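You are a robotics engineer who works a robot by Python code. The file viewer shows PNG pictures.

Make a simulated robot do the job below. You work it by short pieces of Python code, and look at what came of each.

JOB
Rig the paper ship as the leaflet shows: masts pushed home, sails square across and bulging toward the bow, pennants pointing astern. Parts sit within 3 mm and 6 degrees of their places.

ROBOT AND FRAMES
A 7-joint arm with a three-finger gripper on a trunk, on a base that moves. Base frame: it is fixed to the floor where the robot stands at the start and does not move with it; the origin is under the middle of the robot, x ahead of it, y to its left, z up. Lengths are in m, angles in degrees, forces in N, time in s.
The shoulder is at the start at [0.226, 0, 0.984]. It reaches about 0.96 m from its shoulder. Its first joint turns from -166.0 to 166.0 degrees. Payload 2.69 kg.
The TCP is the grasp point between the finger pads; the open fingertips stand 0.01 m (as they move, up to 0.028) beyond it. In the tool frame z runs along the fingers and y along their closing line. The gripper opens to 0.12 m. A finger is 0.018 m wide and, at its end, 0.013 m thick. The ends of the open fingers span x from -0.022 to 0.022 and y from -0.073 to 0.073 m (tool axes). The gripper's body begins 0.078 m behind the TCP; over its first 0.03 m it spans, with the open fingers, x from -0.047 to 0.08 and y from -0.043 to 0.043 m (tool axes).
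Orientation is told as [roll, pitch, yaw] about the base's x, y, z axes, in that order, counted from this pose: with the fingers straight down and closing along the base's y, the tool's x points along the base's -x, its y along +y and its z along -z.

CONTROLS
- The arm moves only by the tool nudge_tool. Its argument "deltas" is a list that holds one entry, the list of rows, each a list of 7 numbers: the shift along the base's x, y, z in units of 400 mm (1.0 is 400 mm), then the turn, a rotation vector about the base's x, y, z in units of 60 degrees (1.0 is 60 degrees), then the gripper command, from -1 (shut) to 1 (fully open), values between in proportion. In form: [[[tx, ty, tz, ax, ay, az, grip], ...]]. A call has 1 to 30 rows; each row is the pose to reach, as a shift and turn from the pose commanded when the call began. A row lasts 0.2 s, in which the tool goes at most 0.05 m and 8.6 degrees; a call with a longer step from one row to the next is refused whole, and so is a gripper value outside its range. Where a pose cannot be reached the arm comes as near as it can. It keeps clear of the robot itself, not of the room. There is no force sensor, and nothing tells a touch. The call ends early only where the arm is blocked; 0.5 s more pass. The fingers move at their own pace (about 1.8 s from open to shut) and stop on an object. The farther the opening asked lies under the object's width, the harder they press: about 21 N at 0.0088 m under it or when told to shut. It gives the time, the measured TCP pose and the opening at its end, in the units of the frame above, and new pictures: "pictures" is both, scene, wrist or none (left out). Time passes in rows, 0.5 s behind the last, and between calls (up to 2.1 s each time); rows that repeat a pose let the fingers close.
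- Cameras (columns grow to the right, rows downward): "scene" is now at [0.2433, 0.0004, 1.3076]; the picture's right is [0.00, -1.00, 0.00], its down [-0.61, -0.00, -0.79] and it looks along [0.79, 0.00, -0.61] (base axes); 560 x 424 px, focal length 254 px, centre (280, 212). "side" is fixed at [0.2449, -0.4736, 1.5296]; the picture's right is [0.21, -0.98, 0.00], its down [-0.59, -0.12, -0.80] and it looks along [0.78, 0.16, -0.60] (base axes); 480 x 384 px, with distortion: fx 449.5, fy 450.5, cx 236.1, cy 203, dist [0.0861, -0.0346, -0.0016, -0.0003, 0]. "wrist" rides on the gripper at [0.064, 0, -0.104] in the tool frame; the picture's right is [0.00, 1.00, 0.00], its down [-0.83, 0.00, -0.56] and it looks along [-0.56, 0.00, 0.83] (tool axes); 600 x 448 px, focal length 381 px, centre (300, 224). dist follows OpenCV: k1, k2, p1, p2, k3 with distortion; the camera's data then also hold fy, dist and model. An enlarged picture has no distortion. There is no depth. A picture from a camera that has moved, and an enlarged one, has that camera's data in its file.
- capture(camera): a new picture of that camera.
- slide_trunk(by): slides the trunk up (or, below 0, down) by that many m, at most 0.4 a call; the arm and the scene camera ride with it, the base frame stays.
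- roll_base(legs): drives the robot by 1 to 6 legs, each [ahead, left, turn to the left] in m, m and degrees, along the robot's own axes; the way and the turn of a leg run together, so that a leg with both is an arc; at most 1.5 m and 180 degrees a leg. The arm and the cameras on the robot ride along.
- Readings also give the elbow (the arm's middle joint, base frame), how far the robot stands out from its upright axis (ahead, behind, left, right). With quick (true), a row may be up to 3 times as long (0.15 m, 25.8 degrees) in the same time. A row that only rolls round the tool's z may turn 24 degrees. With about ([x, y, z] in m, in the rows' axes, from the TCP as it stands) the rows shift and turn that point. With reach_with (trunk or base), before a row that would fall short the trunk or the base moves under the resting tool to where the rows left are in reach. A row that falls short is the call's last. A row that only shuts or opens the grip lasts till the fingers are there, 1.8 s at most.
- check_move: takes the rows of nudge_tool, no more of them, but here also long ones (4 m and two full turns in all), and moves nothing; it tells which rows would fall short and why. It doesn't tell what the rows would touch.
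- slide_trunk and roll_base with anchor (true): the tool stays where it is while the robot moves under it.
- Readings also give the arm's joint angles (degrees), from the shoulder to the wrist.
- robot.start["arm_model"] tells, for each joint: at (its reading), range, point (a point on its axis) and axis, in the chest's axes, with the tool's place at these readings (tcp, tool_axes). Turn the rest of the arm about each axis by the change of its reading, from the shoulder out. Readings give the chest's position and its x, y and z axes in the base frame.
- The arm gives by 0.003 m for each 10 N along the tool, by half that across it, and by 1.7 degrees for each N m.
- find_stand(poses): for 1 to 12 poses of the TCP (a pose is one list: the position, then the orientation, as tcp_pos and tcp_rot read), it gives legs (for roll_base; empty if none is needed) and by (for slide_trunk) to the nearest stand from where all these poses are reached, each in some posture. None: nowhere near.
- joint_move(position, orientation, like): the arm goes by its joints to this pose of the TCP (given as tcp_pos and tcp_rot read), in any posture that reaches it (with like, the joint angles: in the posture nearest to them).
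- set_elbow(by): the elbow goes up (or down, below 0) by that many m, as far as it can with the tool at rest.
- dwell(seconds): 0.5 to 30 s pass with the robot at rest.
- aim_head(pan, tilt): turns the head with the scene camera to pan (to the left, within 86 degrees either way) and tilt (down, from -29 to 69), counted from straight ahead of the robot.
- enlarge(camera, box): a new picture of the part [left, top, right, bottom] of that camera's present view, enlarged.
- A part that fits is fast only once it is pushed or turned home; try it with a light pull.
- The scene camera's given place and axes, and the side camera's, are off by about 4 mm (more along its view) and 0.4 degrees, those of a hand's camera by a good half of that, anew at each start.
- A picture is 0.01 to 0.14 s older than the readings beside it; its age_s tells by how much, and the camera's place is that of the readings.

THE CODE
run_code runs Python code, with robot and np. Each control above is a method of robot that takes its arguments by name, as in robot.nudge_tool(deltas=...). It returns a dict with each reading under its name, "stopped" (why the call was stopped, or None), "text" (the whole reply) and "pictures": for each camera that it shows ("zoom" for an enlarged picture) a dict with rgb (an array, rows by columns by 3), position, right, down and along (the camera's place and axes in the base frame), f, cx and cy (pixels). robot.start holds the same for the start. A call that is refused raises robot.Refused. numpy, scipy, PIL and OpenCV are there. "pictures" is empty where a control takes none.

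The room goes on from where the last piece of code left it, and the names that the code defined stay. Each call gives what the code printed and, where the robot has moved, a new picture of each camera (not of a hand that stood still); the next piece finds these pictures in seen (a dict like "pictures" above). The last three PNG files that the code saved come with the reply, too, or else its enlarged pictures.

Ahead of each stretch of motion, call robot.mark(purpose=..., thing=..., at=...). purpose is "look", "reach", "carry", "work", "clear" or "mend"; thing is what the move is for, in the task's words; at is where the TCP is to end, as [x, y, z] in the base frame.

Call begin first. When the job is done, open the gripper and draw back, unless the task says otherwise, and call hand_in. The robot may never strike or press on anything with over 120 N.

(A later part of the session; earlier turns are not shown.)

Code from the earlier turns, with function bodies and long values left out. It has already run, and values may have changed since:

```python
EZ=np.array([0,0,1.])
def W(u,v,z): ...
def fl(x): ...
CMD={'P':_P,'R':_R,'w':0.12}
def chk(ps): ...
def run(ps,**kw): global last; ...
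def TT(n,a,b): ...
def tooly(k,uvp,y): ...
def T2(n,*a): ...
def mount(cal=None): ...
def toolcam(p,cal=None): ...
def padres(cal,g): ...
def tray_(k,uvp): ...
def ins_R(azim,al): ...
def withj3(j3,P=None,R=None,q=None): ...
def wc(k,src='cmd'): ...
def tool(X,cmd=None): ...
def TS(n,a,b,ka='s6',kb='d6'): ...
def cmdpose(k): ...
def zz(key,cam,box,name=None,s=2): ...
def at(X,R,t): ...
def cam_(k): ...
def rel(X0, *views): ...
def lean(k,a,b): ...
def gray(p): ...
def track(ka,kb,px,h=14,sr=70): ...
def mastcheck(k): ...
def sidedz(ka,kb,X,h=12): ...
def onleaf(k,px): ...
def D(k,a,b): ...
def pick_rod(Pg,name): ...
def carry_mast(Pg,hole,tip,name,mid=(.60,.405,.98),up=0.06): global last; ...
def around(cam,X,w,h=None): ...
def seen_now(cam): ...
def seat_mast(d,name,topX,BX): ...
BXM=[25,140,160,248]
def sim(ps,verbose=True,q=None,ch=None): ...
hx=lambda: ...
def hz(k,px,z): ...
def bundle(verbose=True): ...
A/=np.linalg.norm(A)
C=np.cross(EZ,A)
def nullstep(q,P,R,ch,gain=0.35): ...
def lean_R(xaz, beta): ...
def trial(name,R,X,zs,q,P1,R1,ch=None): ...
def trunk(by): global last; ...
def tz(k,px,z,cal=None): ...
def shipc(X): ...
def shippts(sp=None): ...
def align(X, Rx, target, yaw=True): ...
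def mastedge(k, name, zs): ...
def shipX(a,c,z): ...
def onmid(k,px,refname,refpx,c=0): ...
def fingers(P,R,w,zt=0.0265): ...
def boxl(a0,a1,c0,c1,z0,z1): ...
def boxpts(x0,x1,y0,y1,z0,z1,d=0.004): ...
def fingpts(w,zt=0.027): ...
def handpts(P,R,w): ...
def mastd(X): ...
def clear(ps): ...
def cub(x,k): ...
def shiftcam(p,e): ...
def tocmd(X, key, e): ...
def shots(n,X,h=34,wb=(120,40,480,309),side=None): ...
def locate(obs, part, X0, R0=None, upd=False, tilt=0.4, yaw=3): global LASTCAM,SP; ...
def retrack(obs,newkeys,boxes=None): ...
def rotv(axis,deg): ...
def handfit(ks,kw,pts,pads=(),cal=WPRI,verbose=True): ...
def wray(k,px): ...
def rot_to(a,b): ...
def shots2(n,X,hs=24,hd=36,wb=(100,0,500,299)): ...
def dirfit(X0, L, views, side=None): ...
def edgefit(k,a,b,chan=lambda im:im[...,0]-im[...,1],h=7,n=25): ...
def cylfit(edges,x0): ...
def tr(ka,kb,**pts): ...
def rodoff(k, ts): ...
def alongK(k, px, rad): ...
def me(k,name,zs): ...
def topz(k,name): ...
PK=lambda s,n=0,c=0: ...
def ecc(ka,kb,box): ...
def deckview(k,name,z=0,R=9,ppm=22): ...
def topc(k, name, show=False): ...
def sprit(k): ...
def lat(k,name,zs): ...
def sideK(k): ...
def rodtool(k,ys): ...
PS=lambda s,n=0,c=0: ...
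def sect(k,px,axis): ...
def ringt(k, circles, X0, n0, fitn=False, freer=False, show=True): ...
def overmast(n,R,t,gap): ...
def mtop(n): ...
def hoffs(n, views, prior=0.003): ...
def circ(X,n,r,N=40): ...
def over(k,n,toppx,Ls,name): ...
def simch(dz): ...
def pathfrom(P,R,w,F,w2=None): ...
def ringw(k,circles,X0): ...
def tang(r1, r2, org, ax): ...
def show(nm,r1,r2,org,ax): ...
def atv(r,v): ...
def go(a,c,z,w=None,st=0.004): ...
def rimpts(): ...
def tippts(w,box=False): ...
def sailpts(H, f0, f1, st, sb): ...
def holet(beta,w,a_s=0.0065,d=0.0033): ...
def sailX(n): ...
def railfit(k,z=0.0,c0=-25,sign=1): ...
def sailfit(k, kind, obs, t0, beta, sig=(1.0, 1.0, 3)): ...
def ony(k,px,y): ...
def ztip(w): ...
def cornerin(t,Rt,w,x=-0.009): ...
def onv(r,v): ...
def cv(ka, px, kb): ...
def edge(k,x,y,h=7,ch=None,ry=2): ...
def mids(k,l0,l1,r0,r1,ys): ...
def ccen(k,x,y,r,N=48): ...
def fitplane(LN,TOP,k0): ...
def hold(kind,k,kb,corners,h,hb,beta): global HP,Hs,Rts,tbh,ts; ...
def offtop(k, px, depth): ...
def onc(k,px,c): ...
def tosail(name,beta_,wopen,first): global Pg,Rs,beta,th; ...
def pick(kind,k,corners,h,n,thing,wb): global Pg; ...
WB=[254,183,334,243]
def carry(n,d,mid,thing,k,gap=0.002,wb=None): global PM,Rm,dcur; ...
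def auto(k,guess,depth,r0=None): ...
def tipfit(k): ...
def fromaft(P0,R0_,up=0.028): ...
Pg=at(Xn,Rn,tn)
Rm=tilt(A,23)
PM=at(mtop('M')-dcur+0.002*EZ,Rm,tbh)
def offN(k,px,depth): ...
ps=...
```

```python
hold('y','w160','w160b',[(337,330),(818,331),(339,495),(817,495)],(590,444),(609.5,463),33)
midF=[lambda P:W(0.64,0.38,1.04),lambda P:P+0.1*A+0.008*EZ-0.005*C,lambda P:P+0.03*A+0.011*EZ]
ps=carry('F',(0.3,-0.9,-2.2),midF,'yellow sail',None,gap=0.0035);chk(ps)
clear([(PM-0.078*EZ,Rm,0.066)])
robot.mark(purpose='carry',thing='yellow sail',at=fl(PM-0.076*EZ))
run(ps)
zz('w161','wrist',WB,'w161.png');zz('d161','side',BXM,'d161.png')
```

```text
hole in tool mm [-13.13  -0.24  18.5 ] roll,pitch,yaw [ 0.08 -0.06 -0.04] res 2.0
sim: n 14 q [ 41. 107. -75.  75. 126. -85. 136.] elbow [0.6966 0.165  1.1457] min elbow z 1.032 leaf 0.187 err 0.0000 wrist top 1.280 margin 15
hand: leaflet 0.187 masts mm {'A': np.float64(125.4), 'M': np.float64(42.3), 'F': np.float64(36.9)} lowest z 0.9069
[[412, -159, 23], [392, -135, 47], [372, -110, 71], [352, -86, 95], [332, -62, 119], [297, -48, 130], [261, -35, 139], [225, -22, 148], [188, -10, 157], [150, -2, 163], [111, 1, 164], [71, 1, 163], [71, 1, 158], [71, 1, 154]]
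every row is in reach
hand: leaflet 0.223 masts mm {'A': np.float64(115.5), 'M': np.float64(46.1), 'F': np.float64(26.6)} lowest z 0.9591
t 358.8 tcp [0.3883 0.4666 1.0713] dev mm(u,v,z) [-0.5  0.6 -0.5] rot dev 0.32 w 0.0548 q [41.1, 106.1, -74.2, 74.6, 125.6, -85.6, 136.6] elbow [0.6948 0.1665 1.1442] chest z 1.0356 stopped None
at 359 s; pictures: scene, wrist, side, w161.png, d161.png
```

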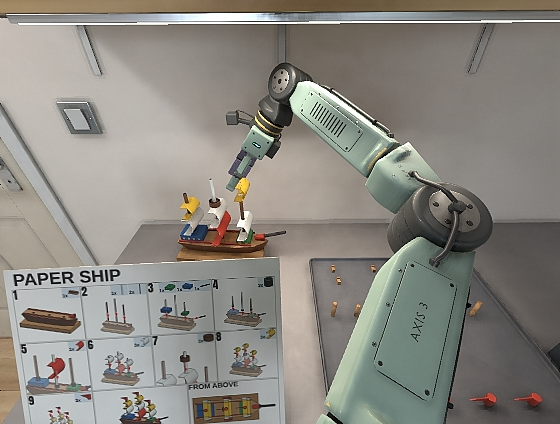

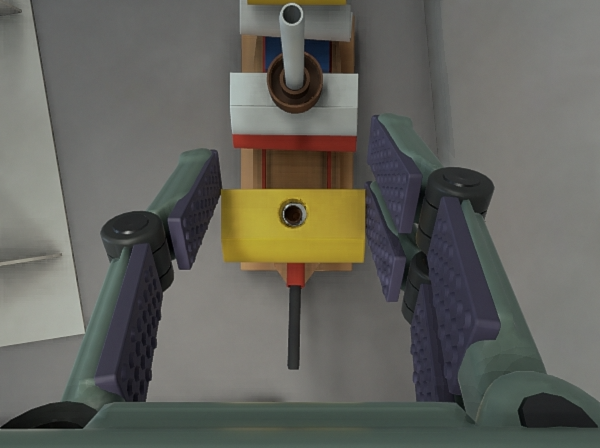

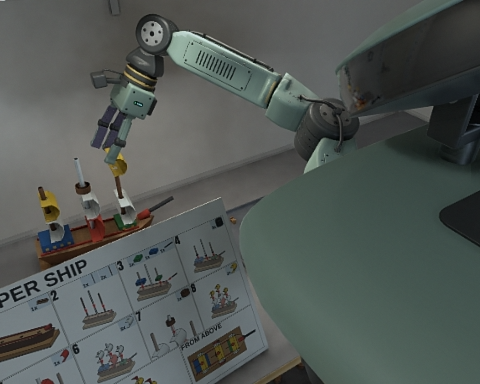

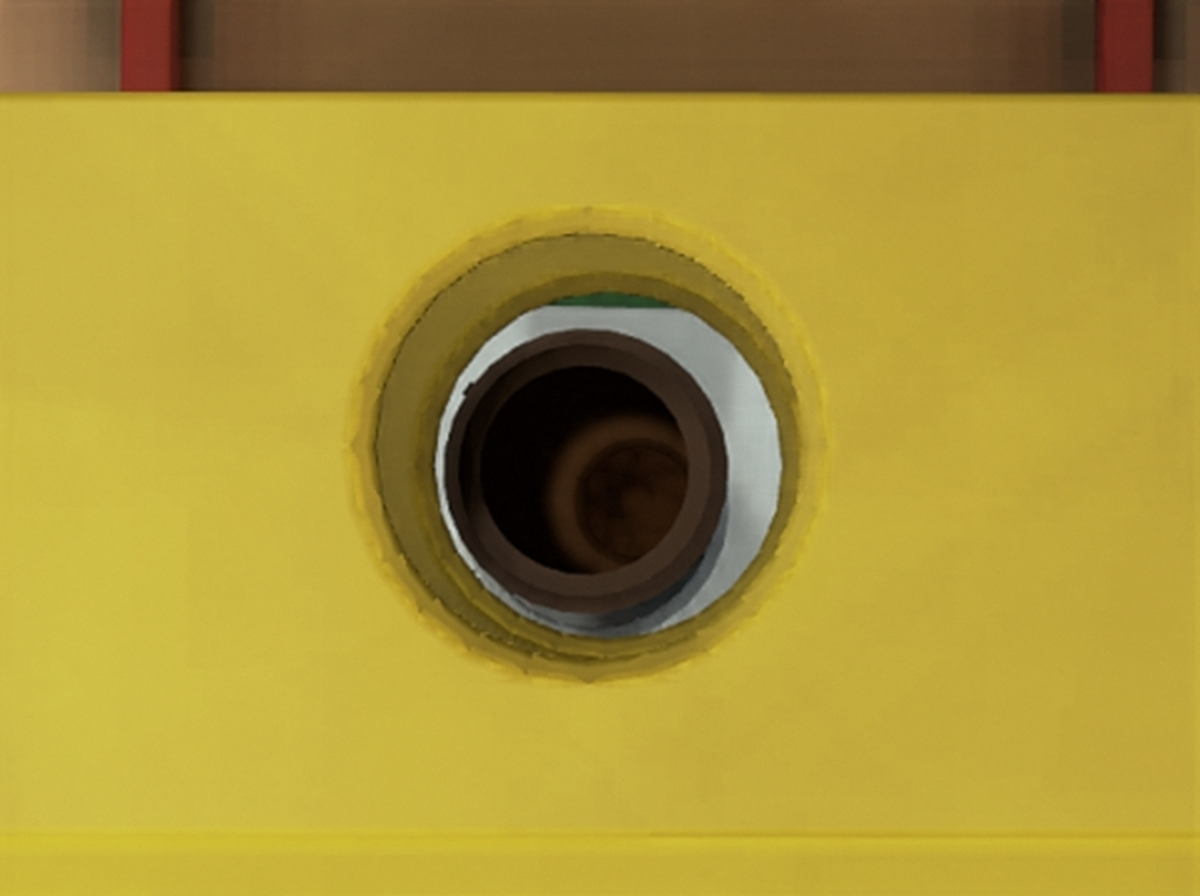

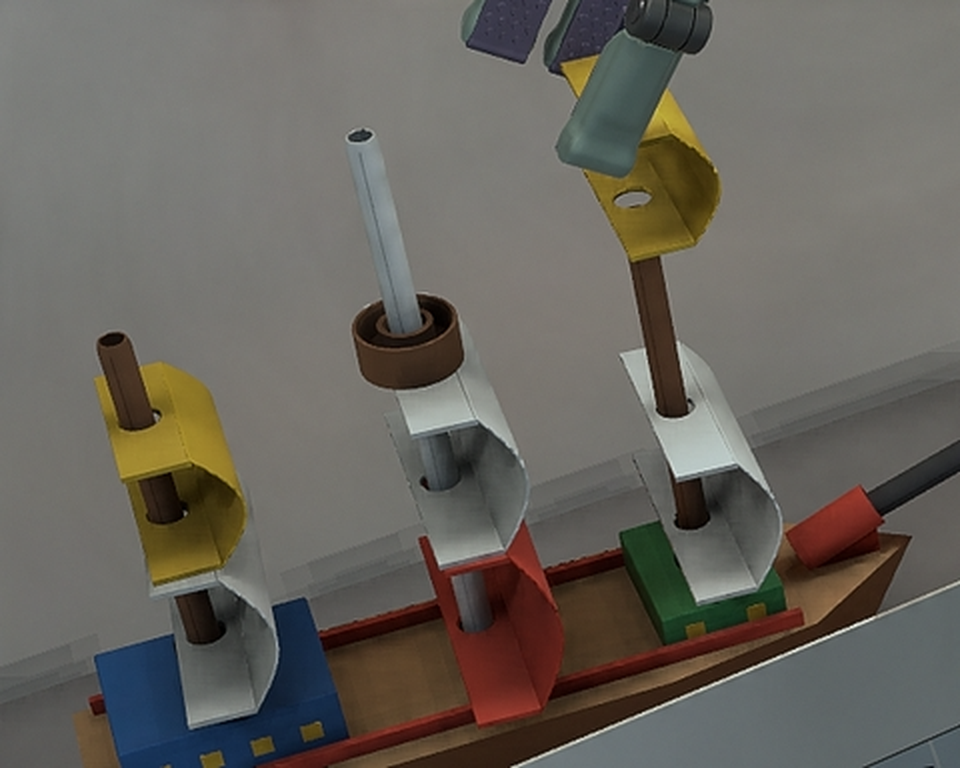

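```python
e=offtop('w161',(584,470),38)
P=CMD['P']-(0.6*e[0]*A+0.65*e[1]*C)/1000;w=CMD['w']
run([(P-z/1000*EZ,Rm,w) for z in (1,4,9,15,21,27,33)])
zz('w162','wrist',WB,'w162.png')
```

```text
hand off (a,c) [-0.17  0.88]
t 360.6 tcp [0.3874 0.464  1.0379] dev mm(u,v,z) [-1.5 -1.4 -0.9] rot dev 0.32 w 0.0548 q [42.4, 103.1, -75.3, 78.4, 123.4, -82.9, 137.0] elbow [0.7044 0.1676 1.1264] chest z 1.0356 stopped None
at 361 s; pictures: scene, wrist, side, w162.png
```

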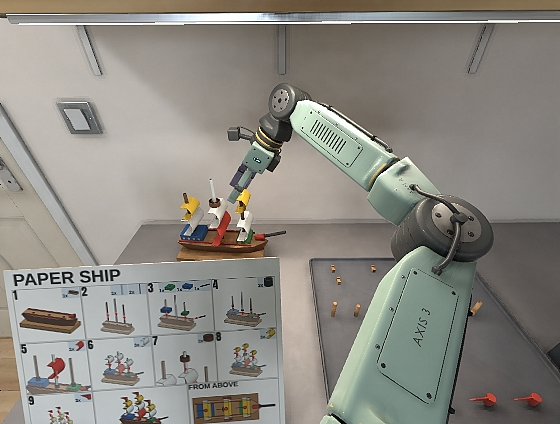

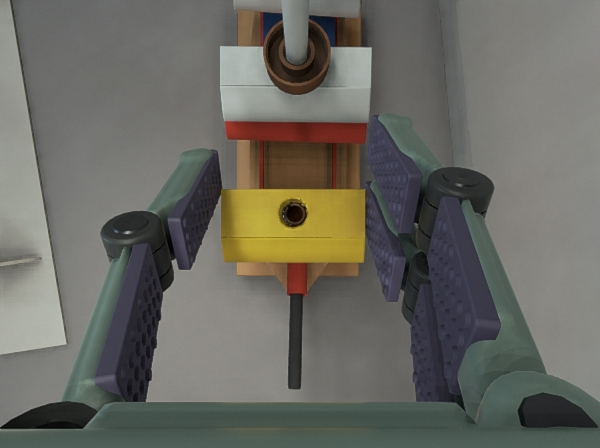

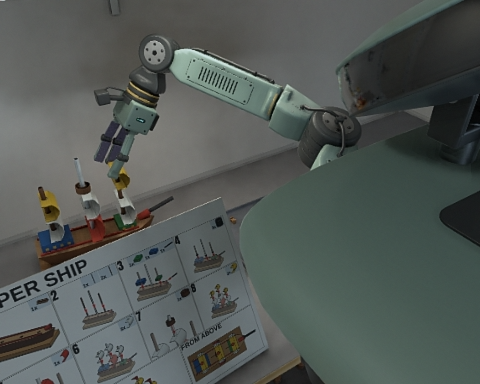

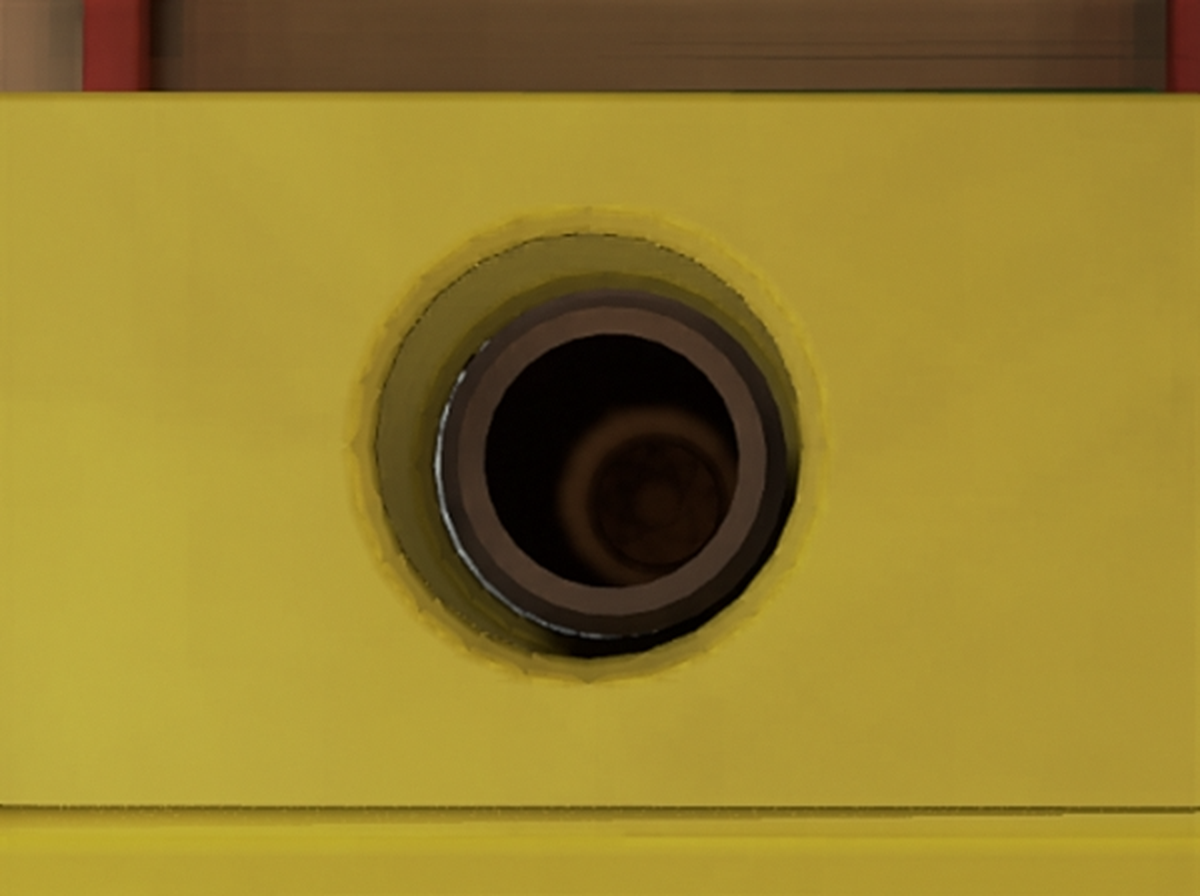

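```python
e=offtop('w162',(612,460),5)
P=CMD['P']-(0.6*e[0]*A+0.6*e[1]*C)/1000
run([(P-z/1000*EZ,Rm,w) for z in (3,7,13,19,25)])
zz('w163','wrist',WB,'w163.png')
```

```text
hand off (a,c) [-0.33 -0.49]
t 362.0 tcp [0.3888 0.4651 1.0131] dev mm(u,v,z) [-0.3 -0.7 -0.7] rot dev 0.27 w 0.0548 q [43.3, 101.6, -77.2, 80.6, 122.5, -80.4, 136.6] elbow [0.7113 0.1655 1.1162] chest z 1.0373 stopped None
at 362 s; pictures: scene, wrist, side, w163.png
```

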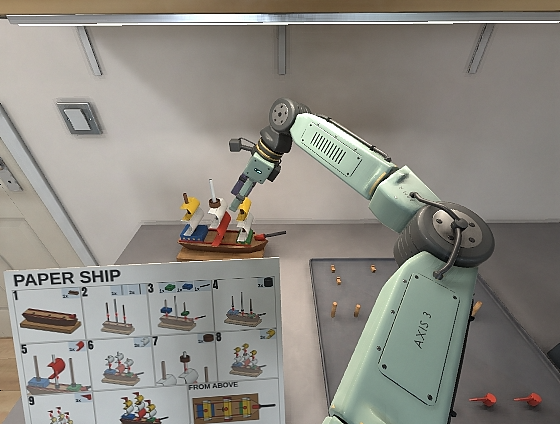

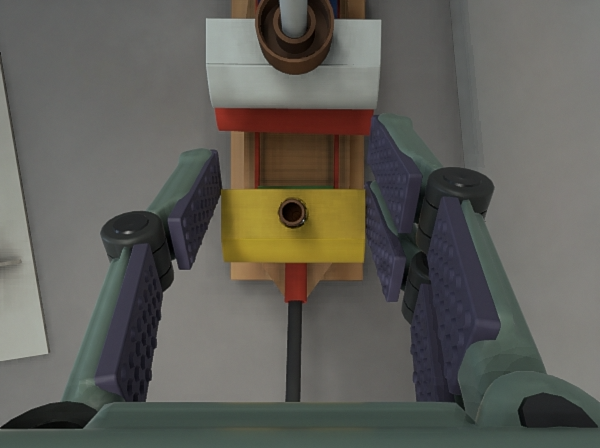

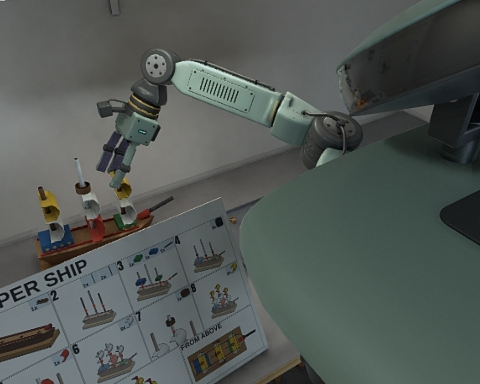

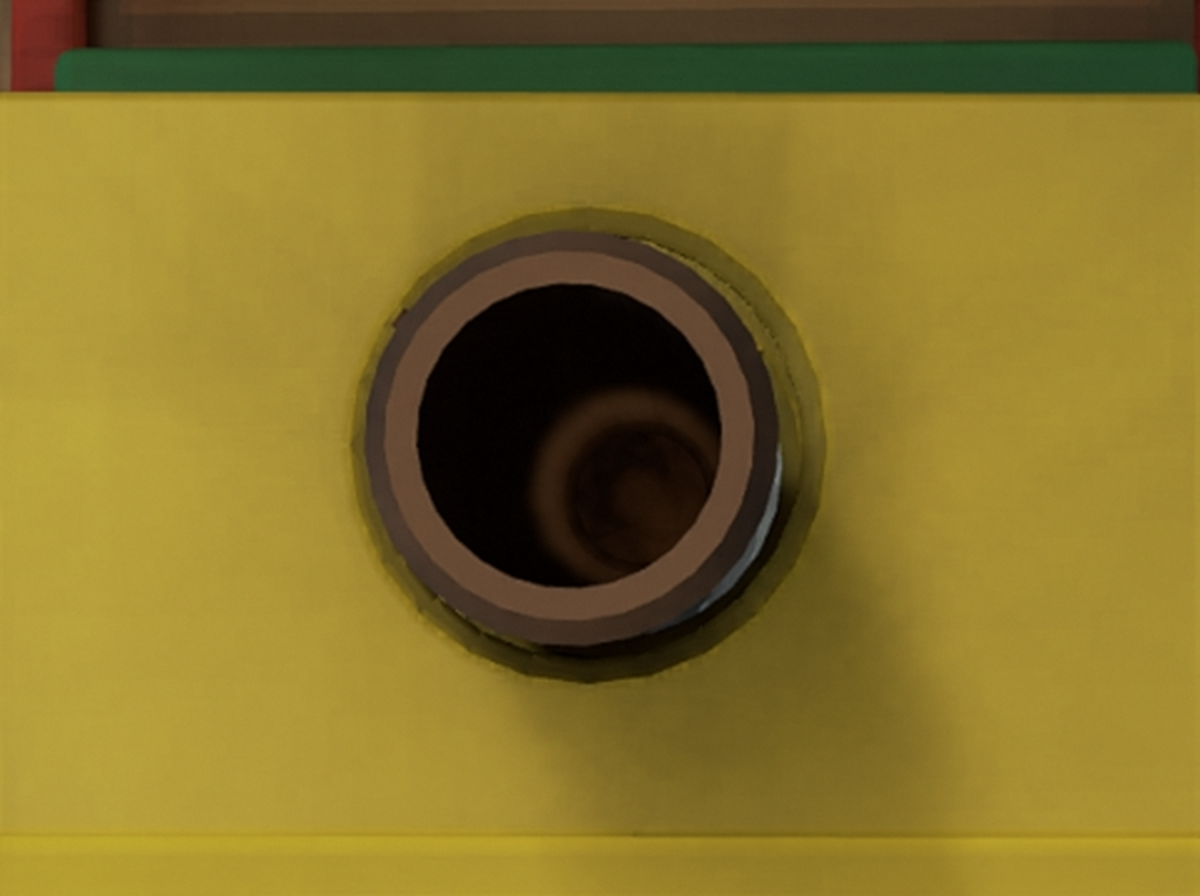

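```python
e=offtop('w163',(569.5,435),-19.5)
P=CMD['P']-(0.4*e[0]*A+0.4*e[1]*C)/1000
run([(P-z/1000*EZ,Rm,w) for z in (5,10,13,14)]+[(P-0.014*EZ,Rm,0.066)])
zz('w164','wrist',[180,120,420,299],'w164.png');zz('d164','side',BXM,'d164.png');print([topc('d164',n) for n in 'AM'])
```

```text
hand off (a,c) [-0.14  0.1 ]
t 363.3 tcp [0.3876 0.4658 0.9991] dev mm(u,v,z) [-1.6  0.1 -0.7] rot dev 0.41 w 0.0657 q [43.6, 100.3, -77.8, 81.7, 121.5, -79.5, 136.5] elbow [0.7149 0.1668 1.1094] chest z 1.0373 stopped None
[(-0.62, 0.01), (-0.27, -0.26)]
at 363 s; pictures: scene, wrist, side, w164.png, d164.png
```

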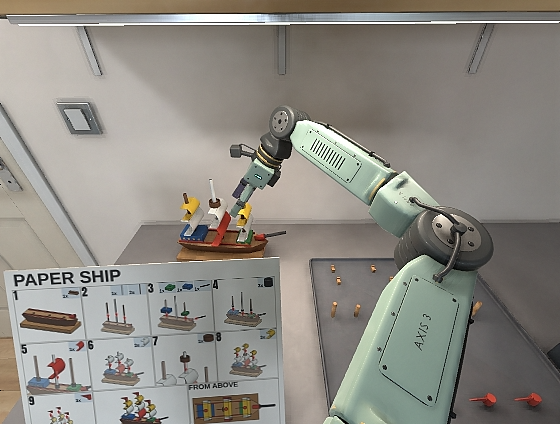

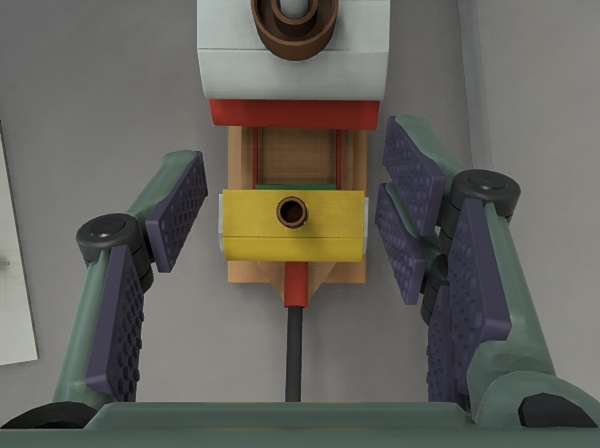

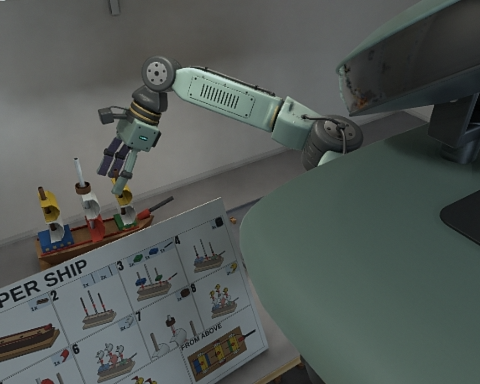

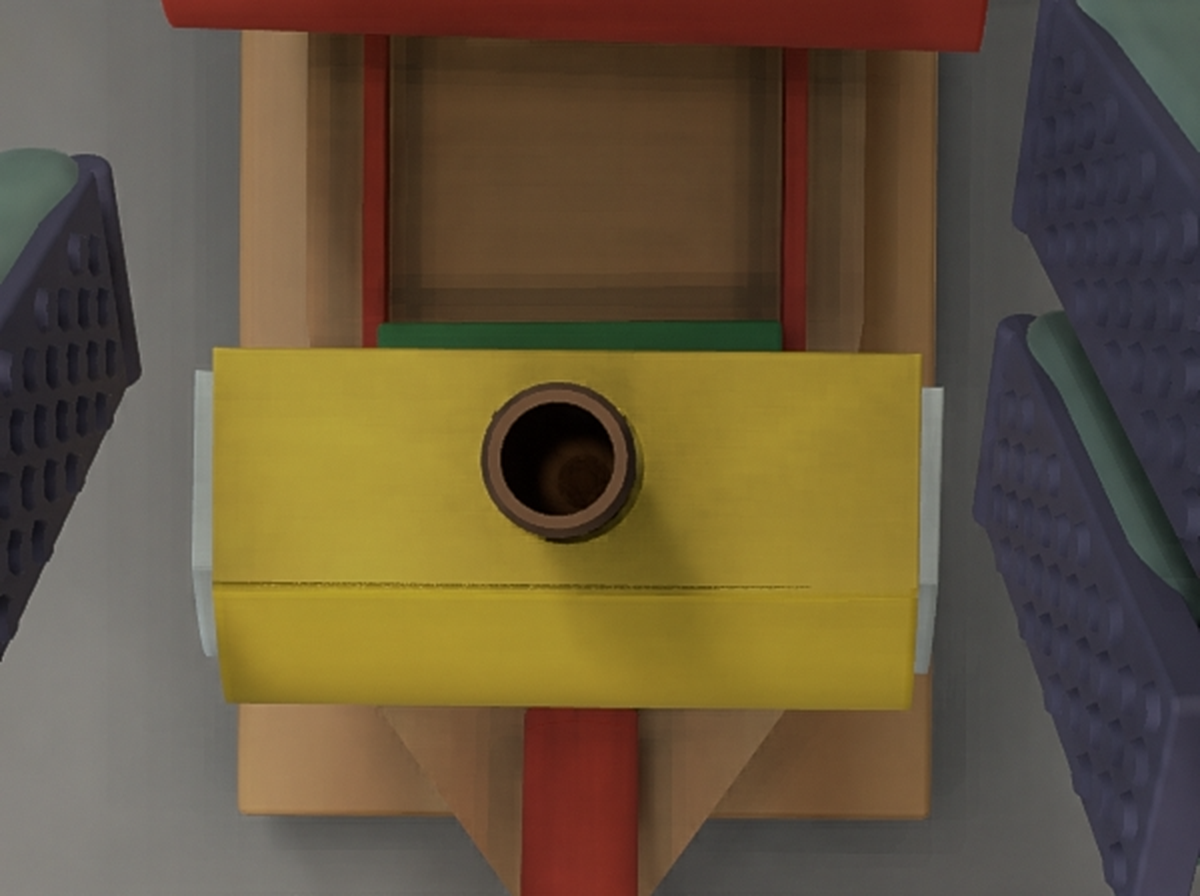

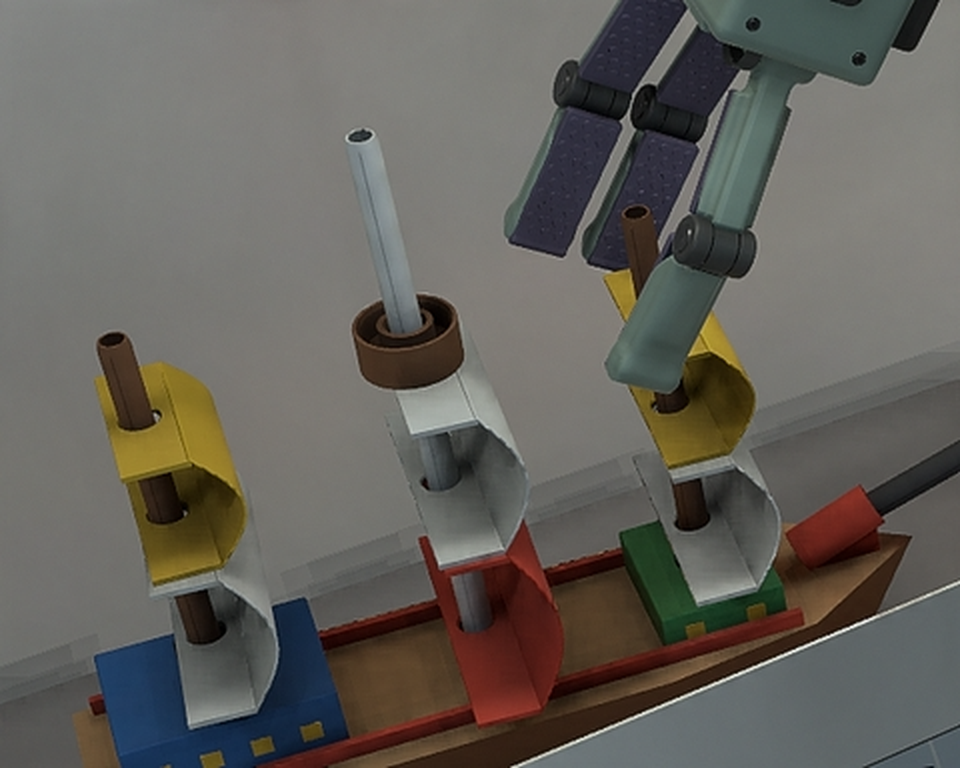

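```python
P0=CMD['P'].copy()
ps=tosail('y3',35,0.065,[(P0+0.03*EZ+0.005*A,Rm),(P0+0.04*EZ+0.06*A,Rm),(P0+0.03*EZ+0.13*A-0.02*C,Rm)])
print([(np.round(shipc(p[0])*1000)).astype(int).tolist() for p in ps])
robot.mark(purpose='reach',thing='yellow sail',at=fl(Pg))
run(ps)
zz('w165','wrist',[120,90,480,359],'w165.png');zz('d165','side',BXM,'d165.png')
print([topc('d165',n) for n in 'AMF'])
```

```text
sim: n 16 q [  91.   88.  -84.   78.  121. -102.   82.] elbow [ 0.8566 -0.0863  1.0257] min elbow z 1.026 leaf 0.193 err 0.0000 wrist top 1.237 margin 9
hand: leaflet 0.177 masts mm {'A': np.float64(133.9), 'M': np.float64(60.7), 'F': np.float64(27.1)} lowest z 0.8279
every row is in reach
[[89, 1, 172], [132, 1, 179], [174, -11, 173], [214, -24, 166], [254, -39, 155], [294, -55, 144], [333, -70, 134], [373, -86, 123], [412, -101, 112], [452, -116, 102], [491, -132, 91], [521, -147, 70], [537, -164, 32], [537, -164, 14], [537, -164, 6], [537, -164, 2]]
t 366.9 tcp [0.8367 0.2536 0.8626] dev mm(u,v,z) [-0.4 -1.6 -0. ] rot dev 0.30 w 0.0657 q [91.8, 87.6, -84.7, 79.2, 121.4, -101.1, 82.5] elbow [ 0.8558 -0.0873  1.0277] chest z 1.0385 stopped None
[(-0.61, 0.0), (-0.27, -0.31), (-0.44, 0.41)]
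at 367 s; pictures: scene, wrist, side, w165.png, d165.png
```

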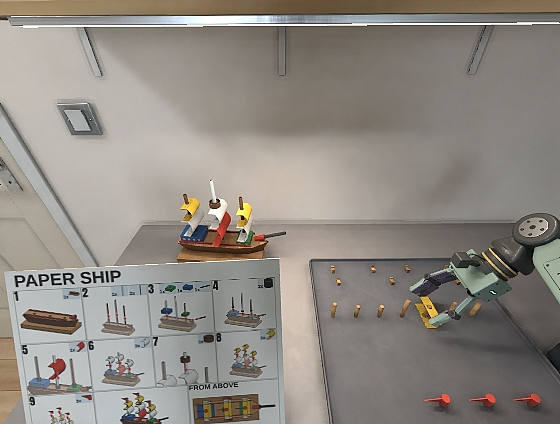

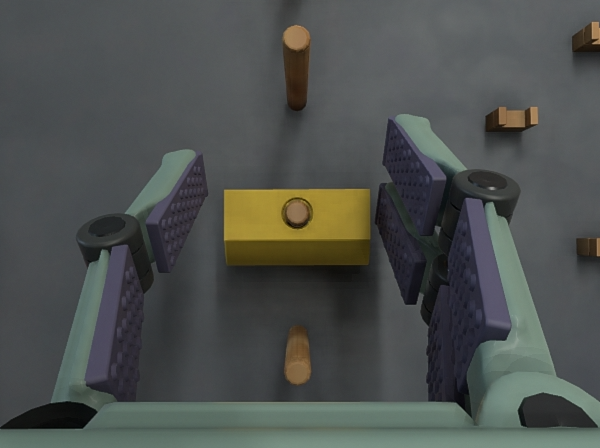

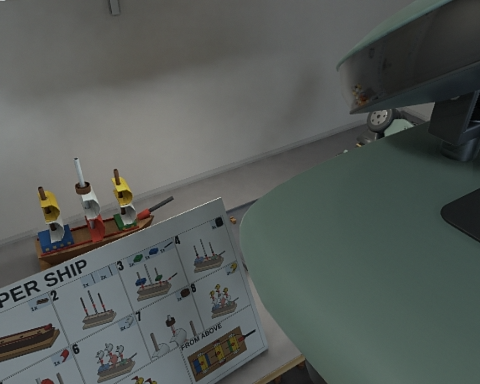

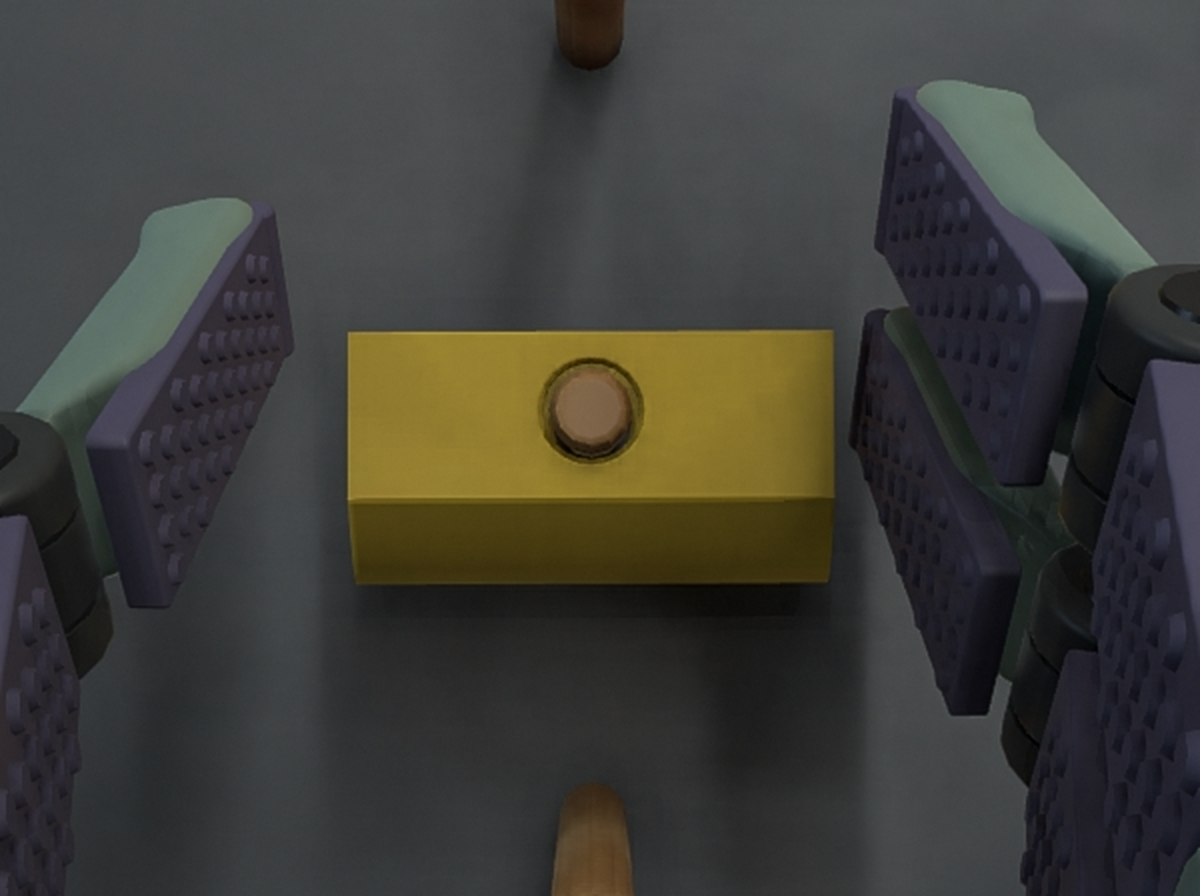

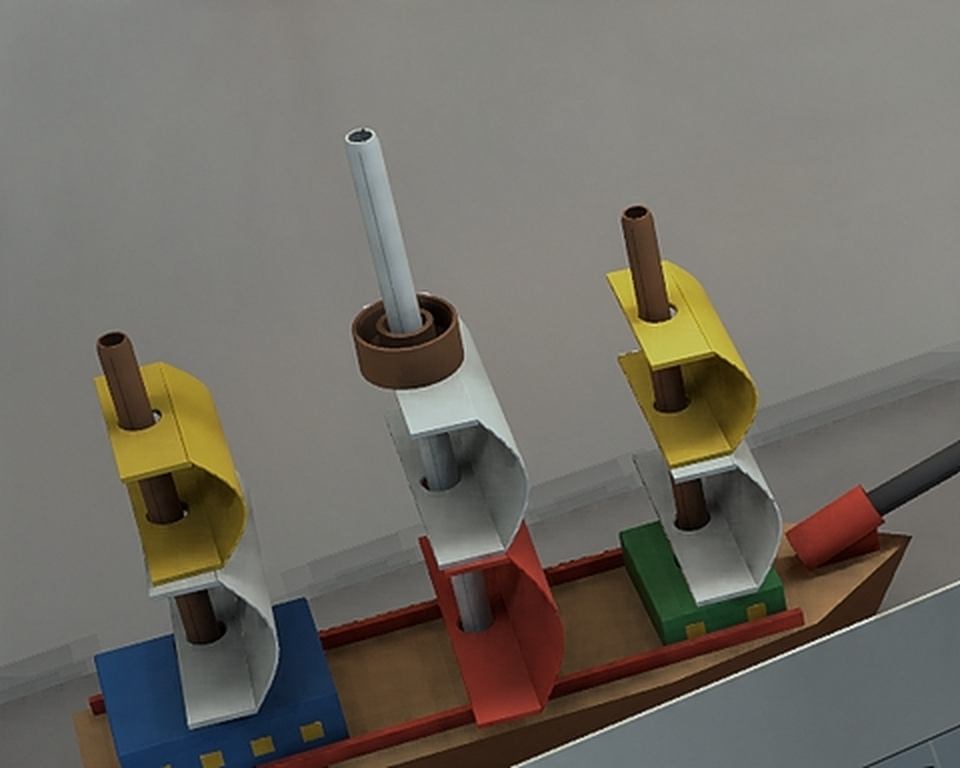

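```python
pick('y','w165',[(348,332),(834,330),(348,499),(834,497)],(591,410),166,'yellow sail',WB)
```

```text
hole in tool mm [-12.22   1.29  16.74] roll,pitch,yaw [0.01 0.02 0.21] res 1.7
[-7.2 -1.3 -4.7] [0.7 1.6 1.4]
t 367.6 tcp [0.8358 0.2557 0.8627] dev mm(u,v,z) [-1.8 -0.8 -1. ] rot dev 0.30 w 0.0552 q [91.4, 87.7, -84.6, 78.9, 121.4, -101.1, 82.5] elbow [ 0.8558 -0.0868  1.0262] chest z 1.0385 stopped None
t 368.9 tcp [0.8367 0.2549 0.9086] dev mm(u,v,z) [-0.9 -1.6 -1.1] rot dev 0.41 w 0.0552 q [91.0, 91.5, -82.2, 77.8, 124.9, -103.7, 84.1] elbow [ 0.8576 -0.0843  1.0536] chest z 1.0384 stopped None
at 369 s; pictures: scene, wrist, side, w166.png, w166b.png
```

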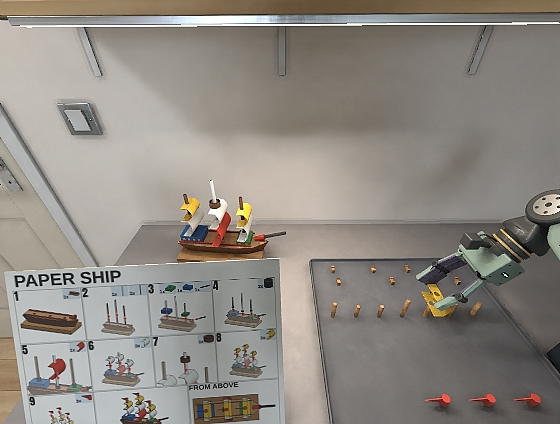

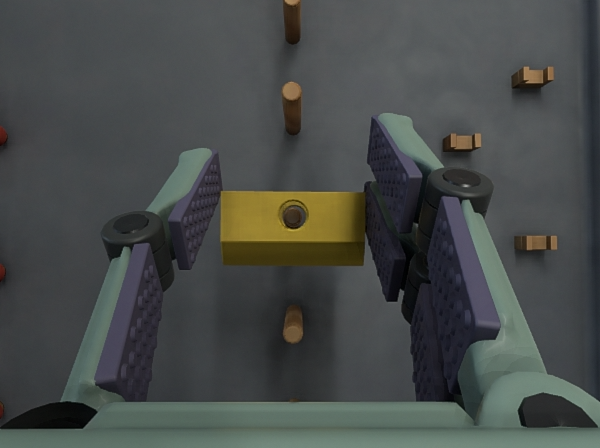

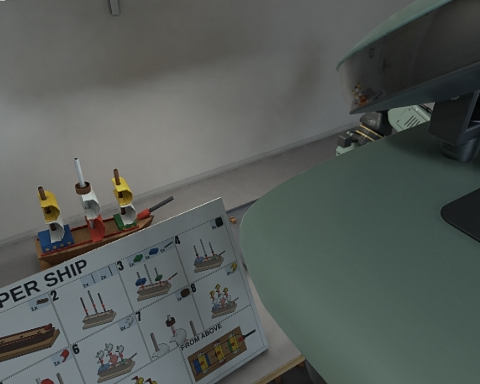

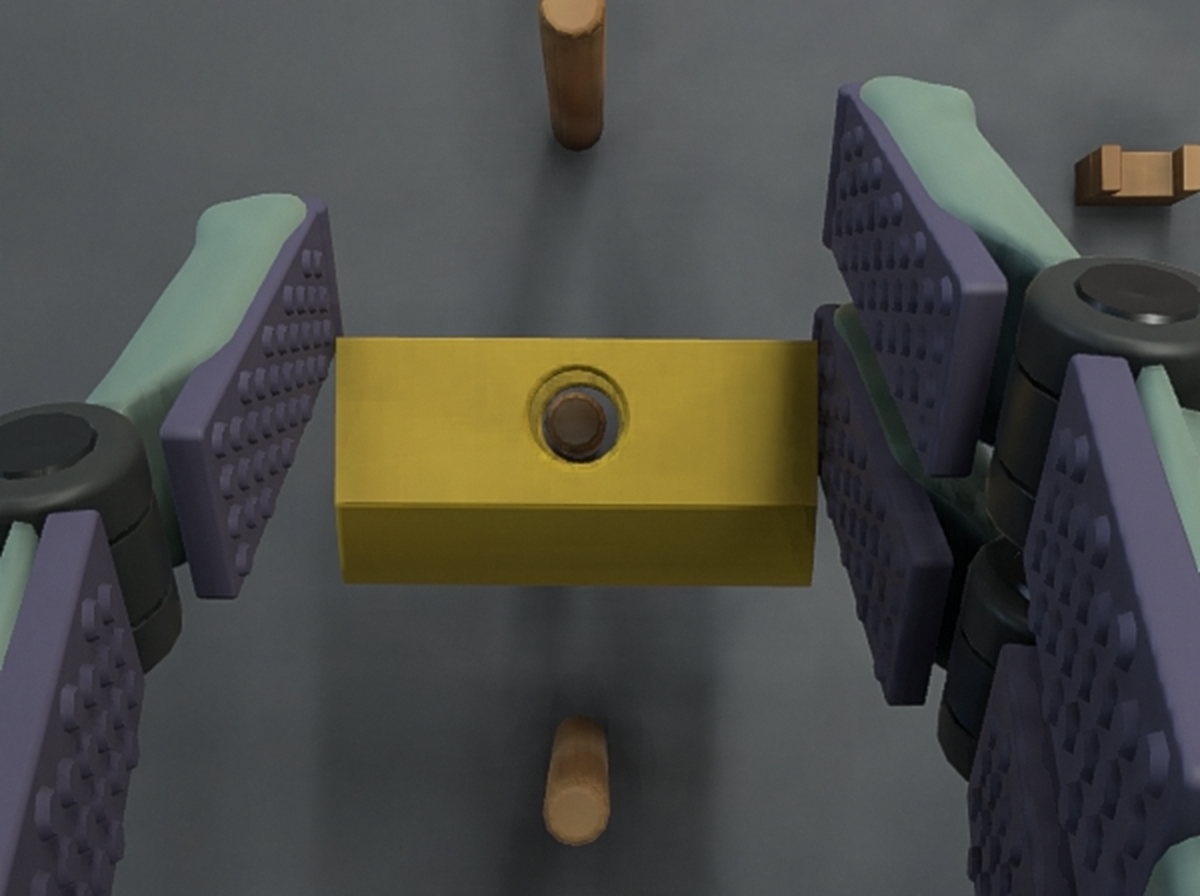

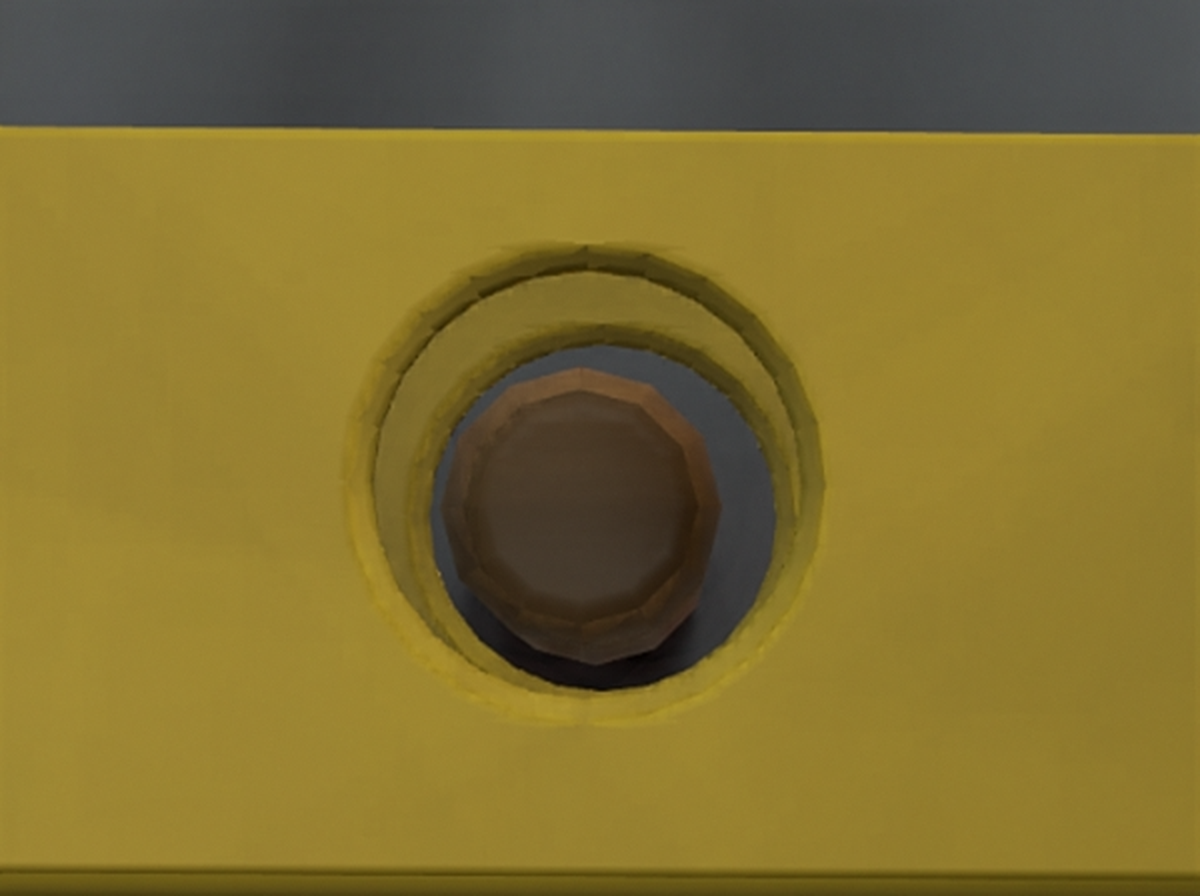

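```python
hold('y','w166','w166b',[(336,337),(818,341),(336,502),(818,505)],(587.5,483),(604,517),35)
midM=[lambda P:W(0.64,0.39,1.08),lambda P:P+0.1*A+0.004*EZ-0.005*C,lambda P:P+0.03*A+0.009*EZ]
ps=carry('M',(0.2,-1.0,-2.8),midM,'yellow sail',None,gap=0.002);chk(ps)
```

```text
hole in tool mm [-13.58  -0.29  17.41] roll,pitch,yaw [-0.1   0.65 -0.37] res 2.2
sim: n 18 q [ 32. 110. -75.  68. 127. -85. 140.] elbow [0.6437 0.1882 1.1728] min elbow z 1.072 leaf 0.160 err 0.0000 wrist top 1.320 margin 11
hand: leaflet 0.189 masts mm {'A': np.float64(105.3), 'M': np.float64(35.4), 'F': np.float64(81.5)} lowest z 0.9059
[[519, -149, 23], [490, -134, 45], [461, -118, 66], [431, -103, 88], [402, -87, 109], [372, -72, 131], [343, -57, 152], [309, -45, 166], [271, -38, 173], [232, -30, 180], [194, -23, 186], [156, -15, 193], [117, -8, 200], [78, -3, 205], [39, 0, 207], [-1, 1, 208], [-1, 1, 203], [-1, 1, 199]]
every row is in reach
at 369 s; pictures: scene, wrist, side
```

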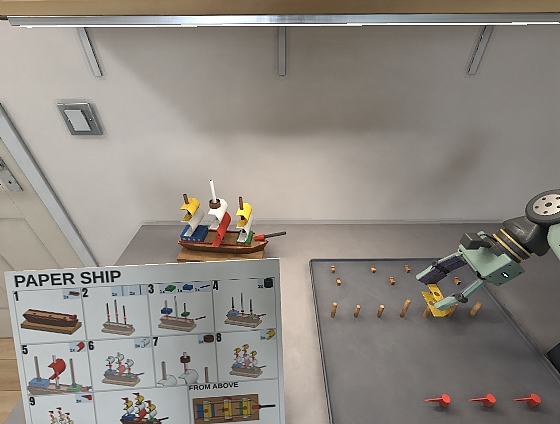

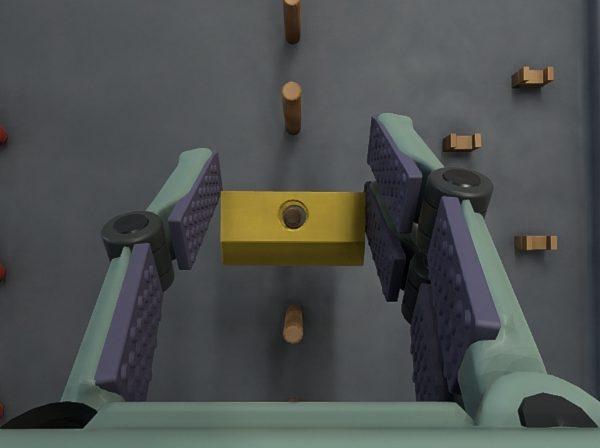

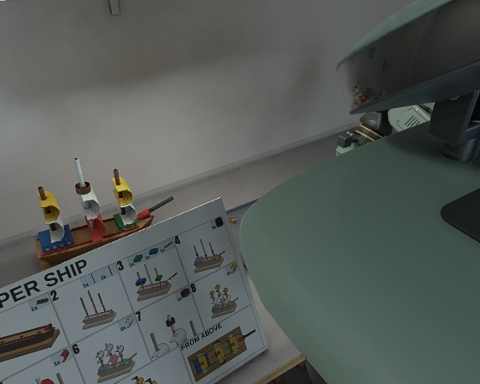

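```python
robot.mark(purpose='carry',thing='yellow sail',at=fl(PM-0.066*EZ))
run(ps);w=CMD['w']
zz('w167','wrist',WB,'w167.png');zz('d167','side',[25,118,160,226],'d167.png')
```

```text
t 373.0 tcp [0.3149 0.4701 1.1162] dev mm(u,v,z) [-1.6 -2.5 -0.3] rot dev 0.28 w 0.0552 q [31.1, 108.9, -72.2, 67.6, 124.3, -86.8, 141.4] elbow [0.6429 0.1923 1.1645] chest z 1.037 stopped None
at 373 s; pictures: scene, wrist, side, w167.png, d167.png
```

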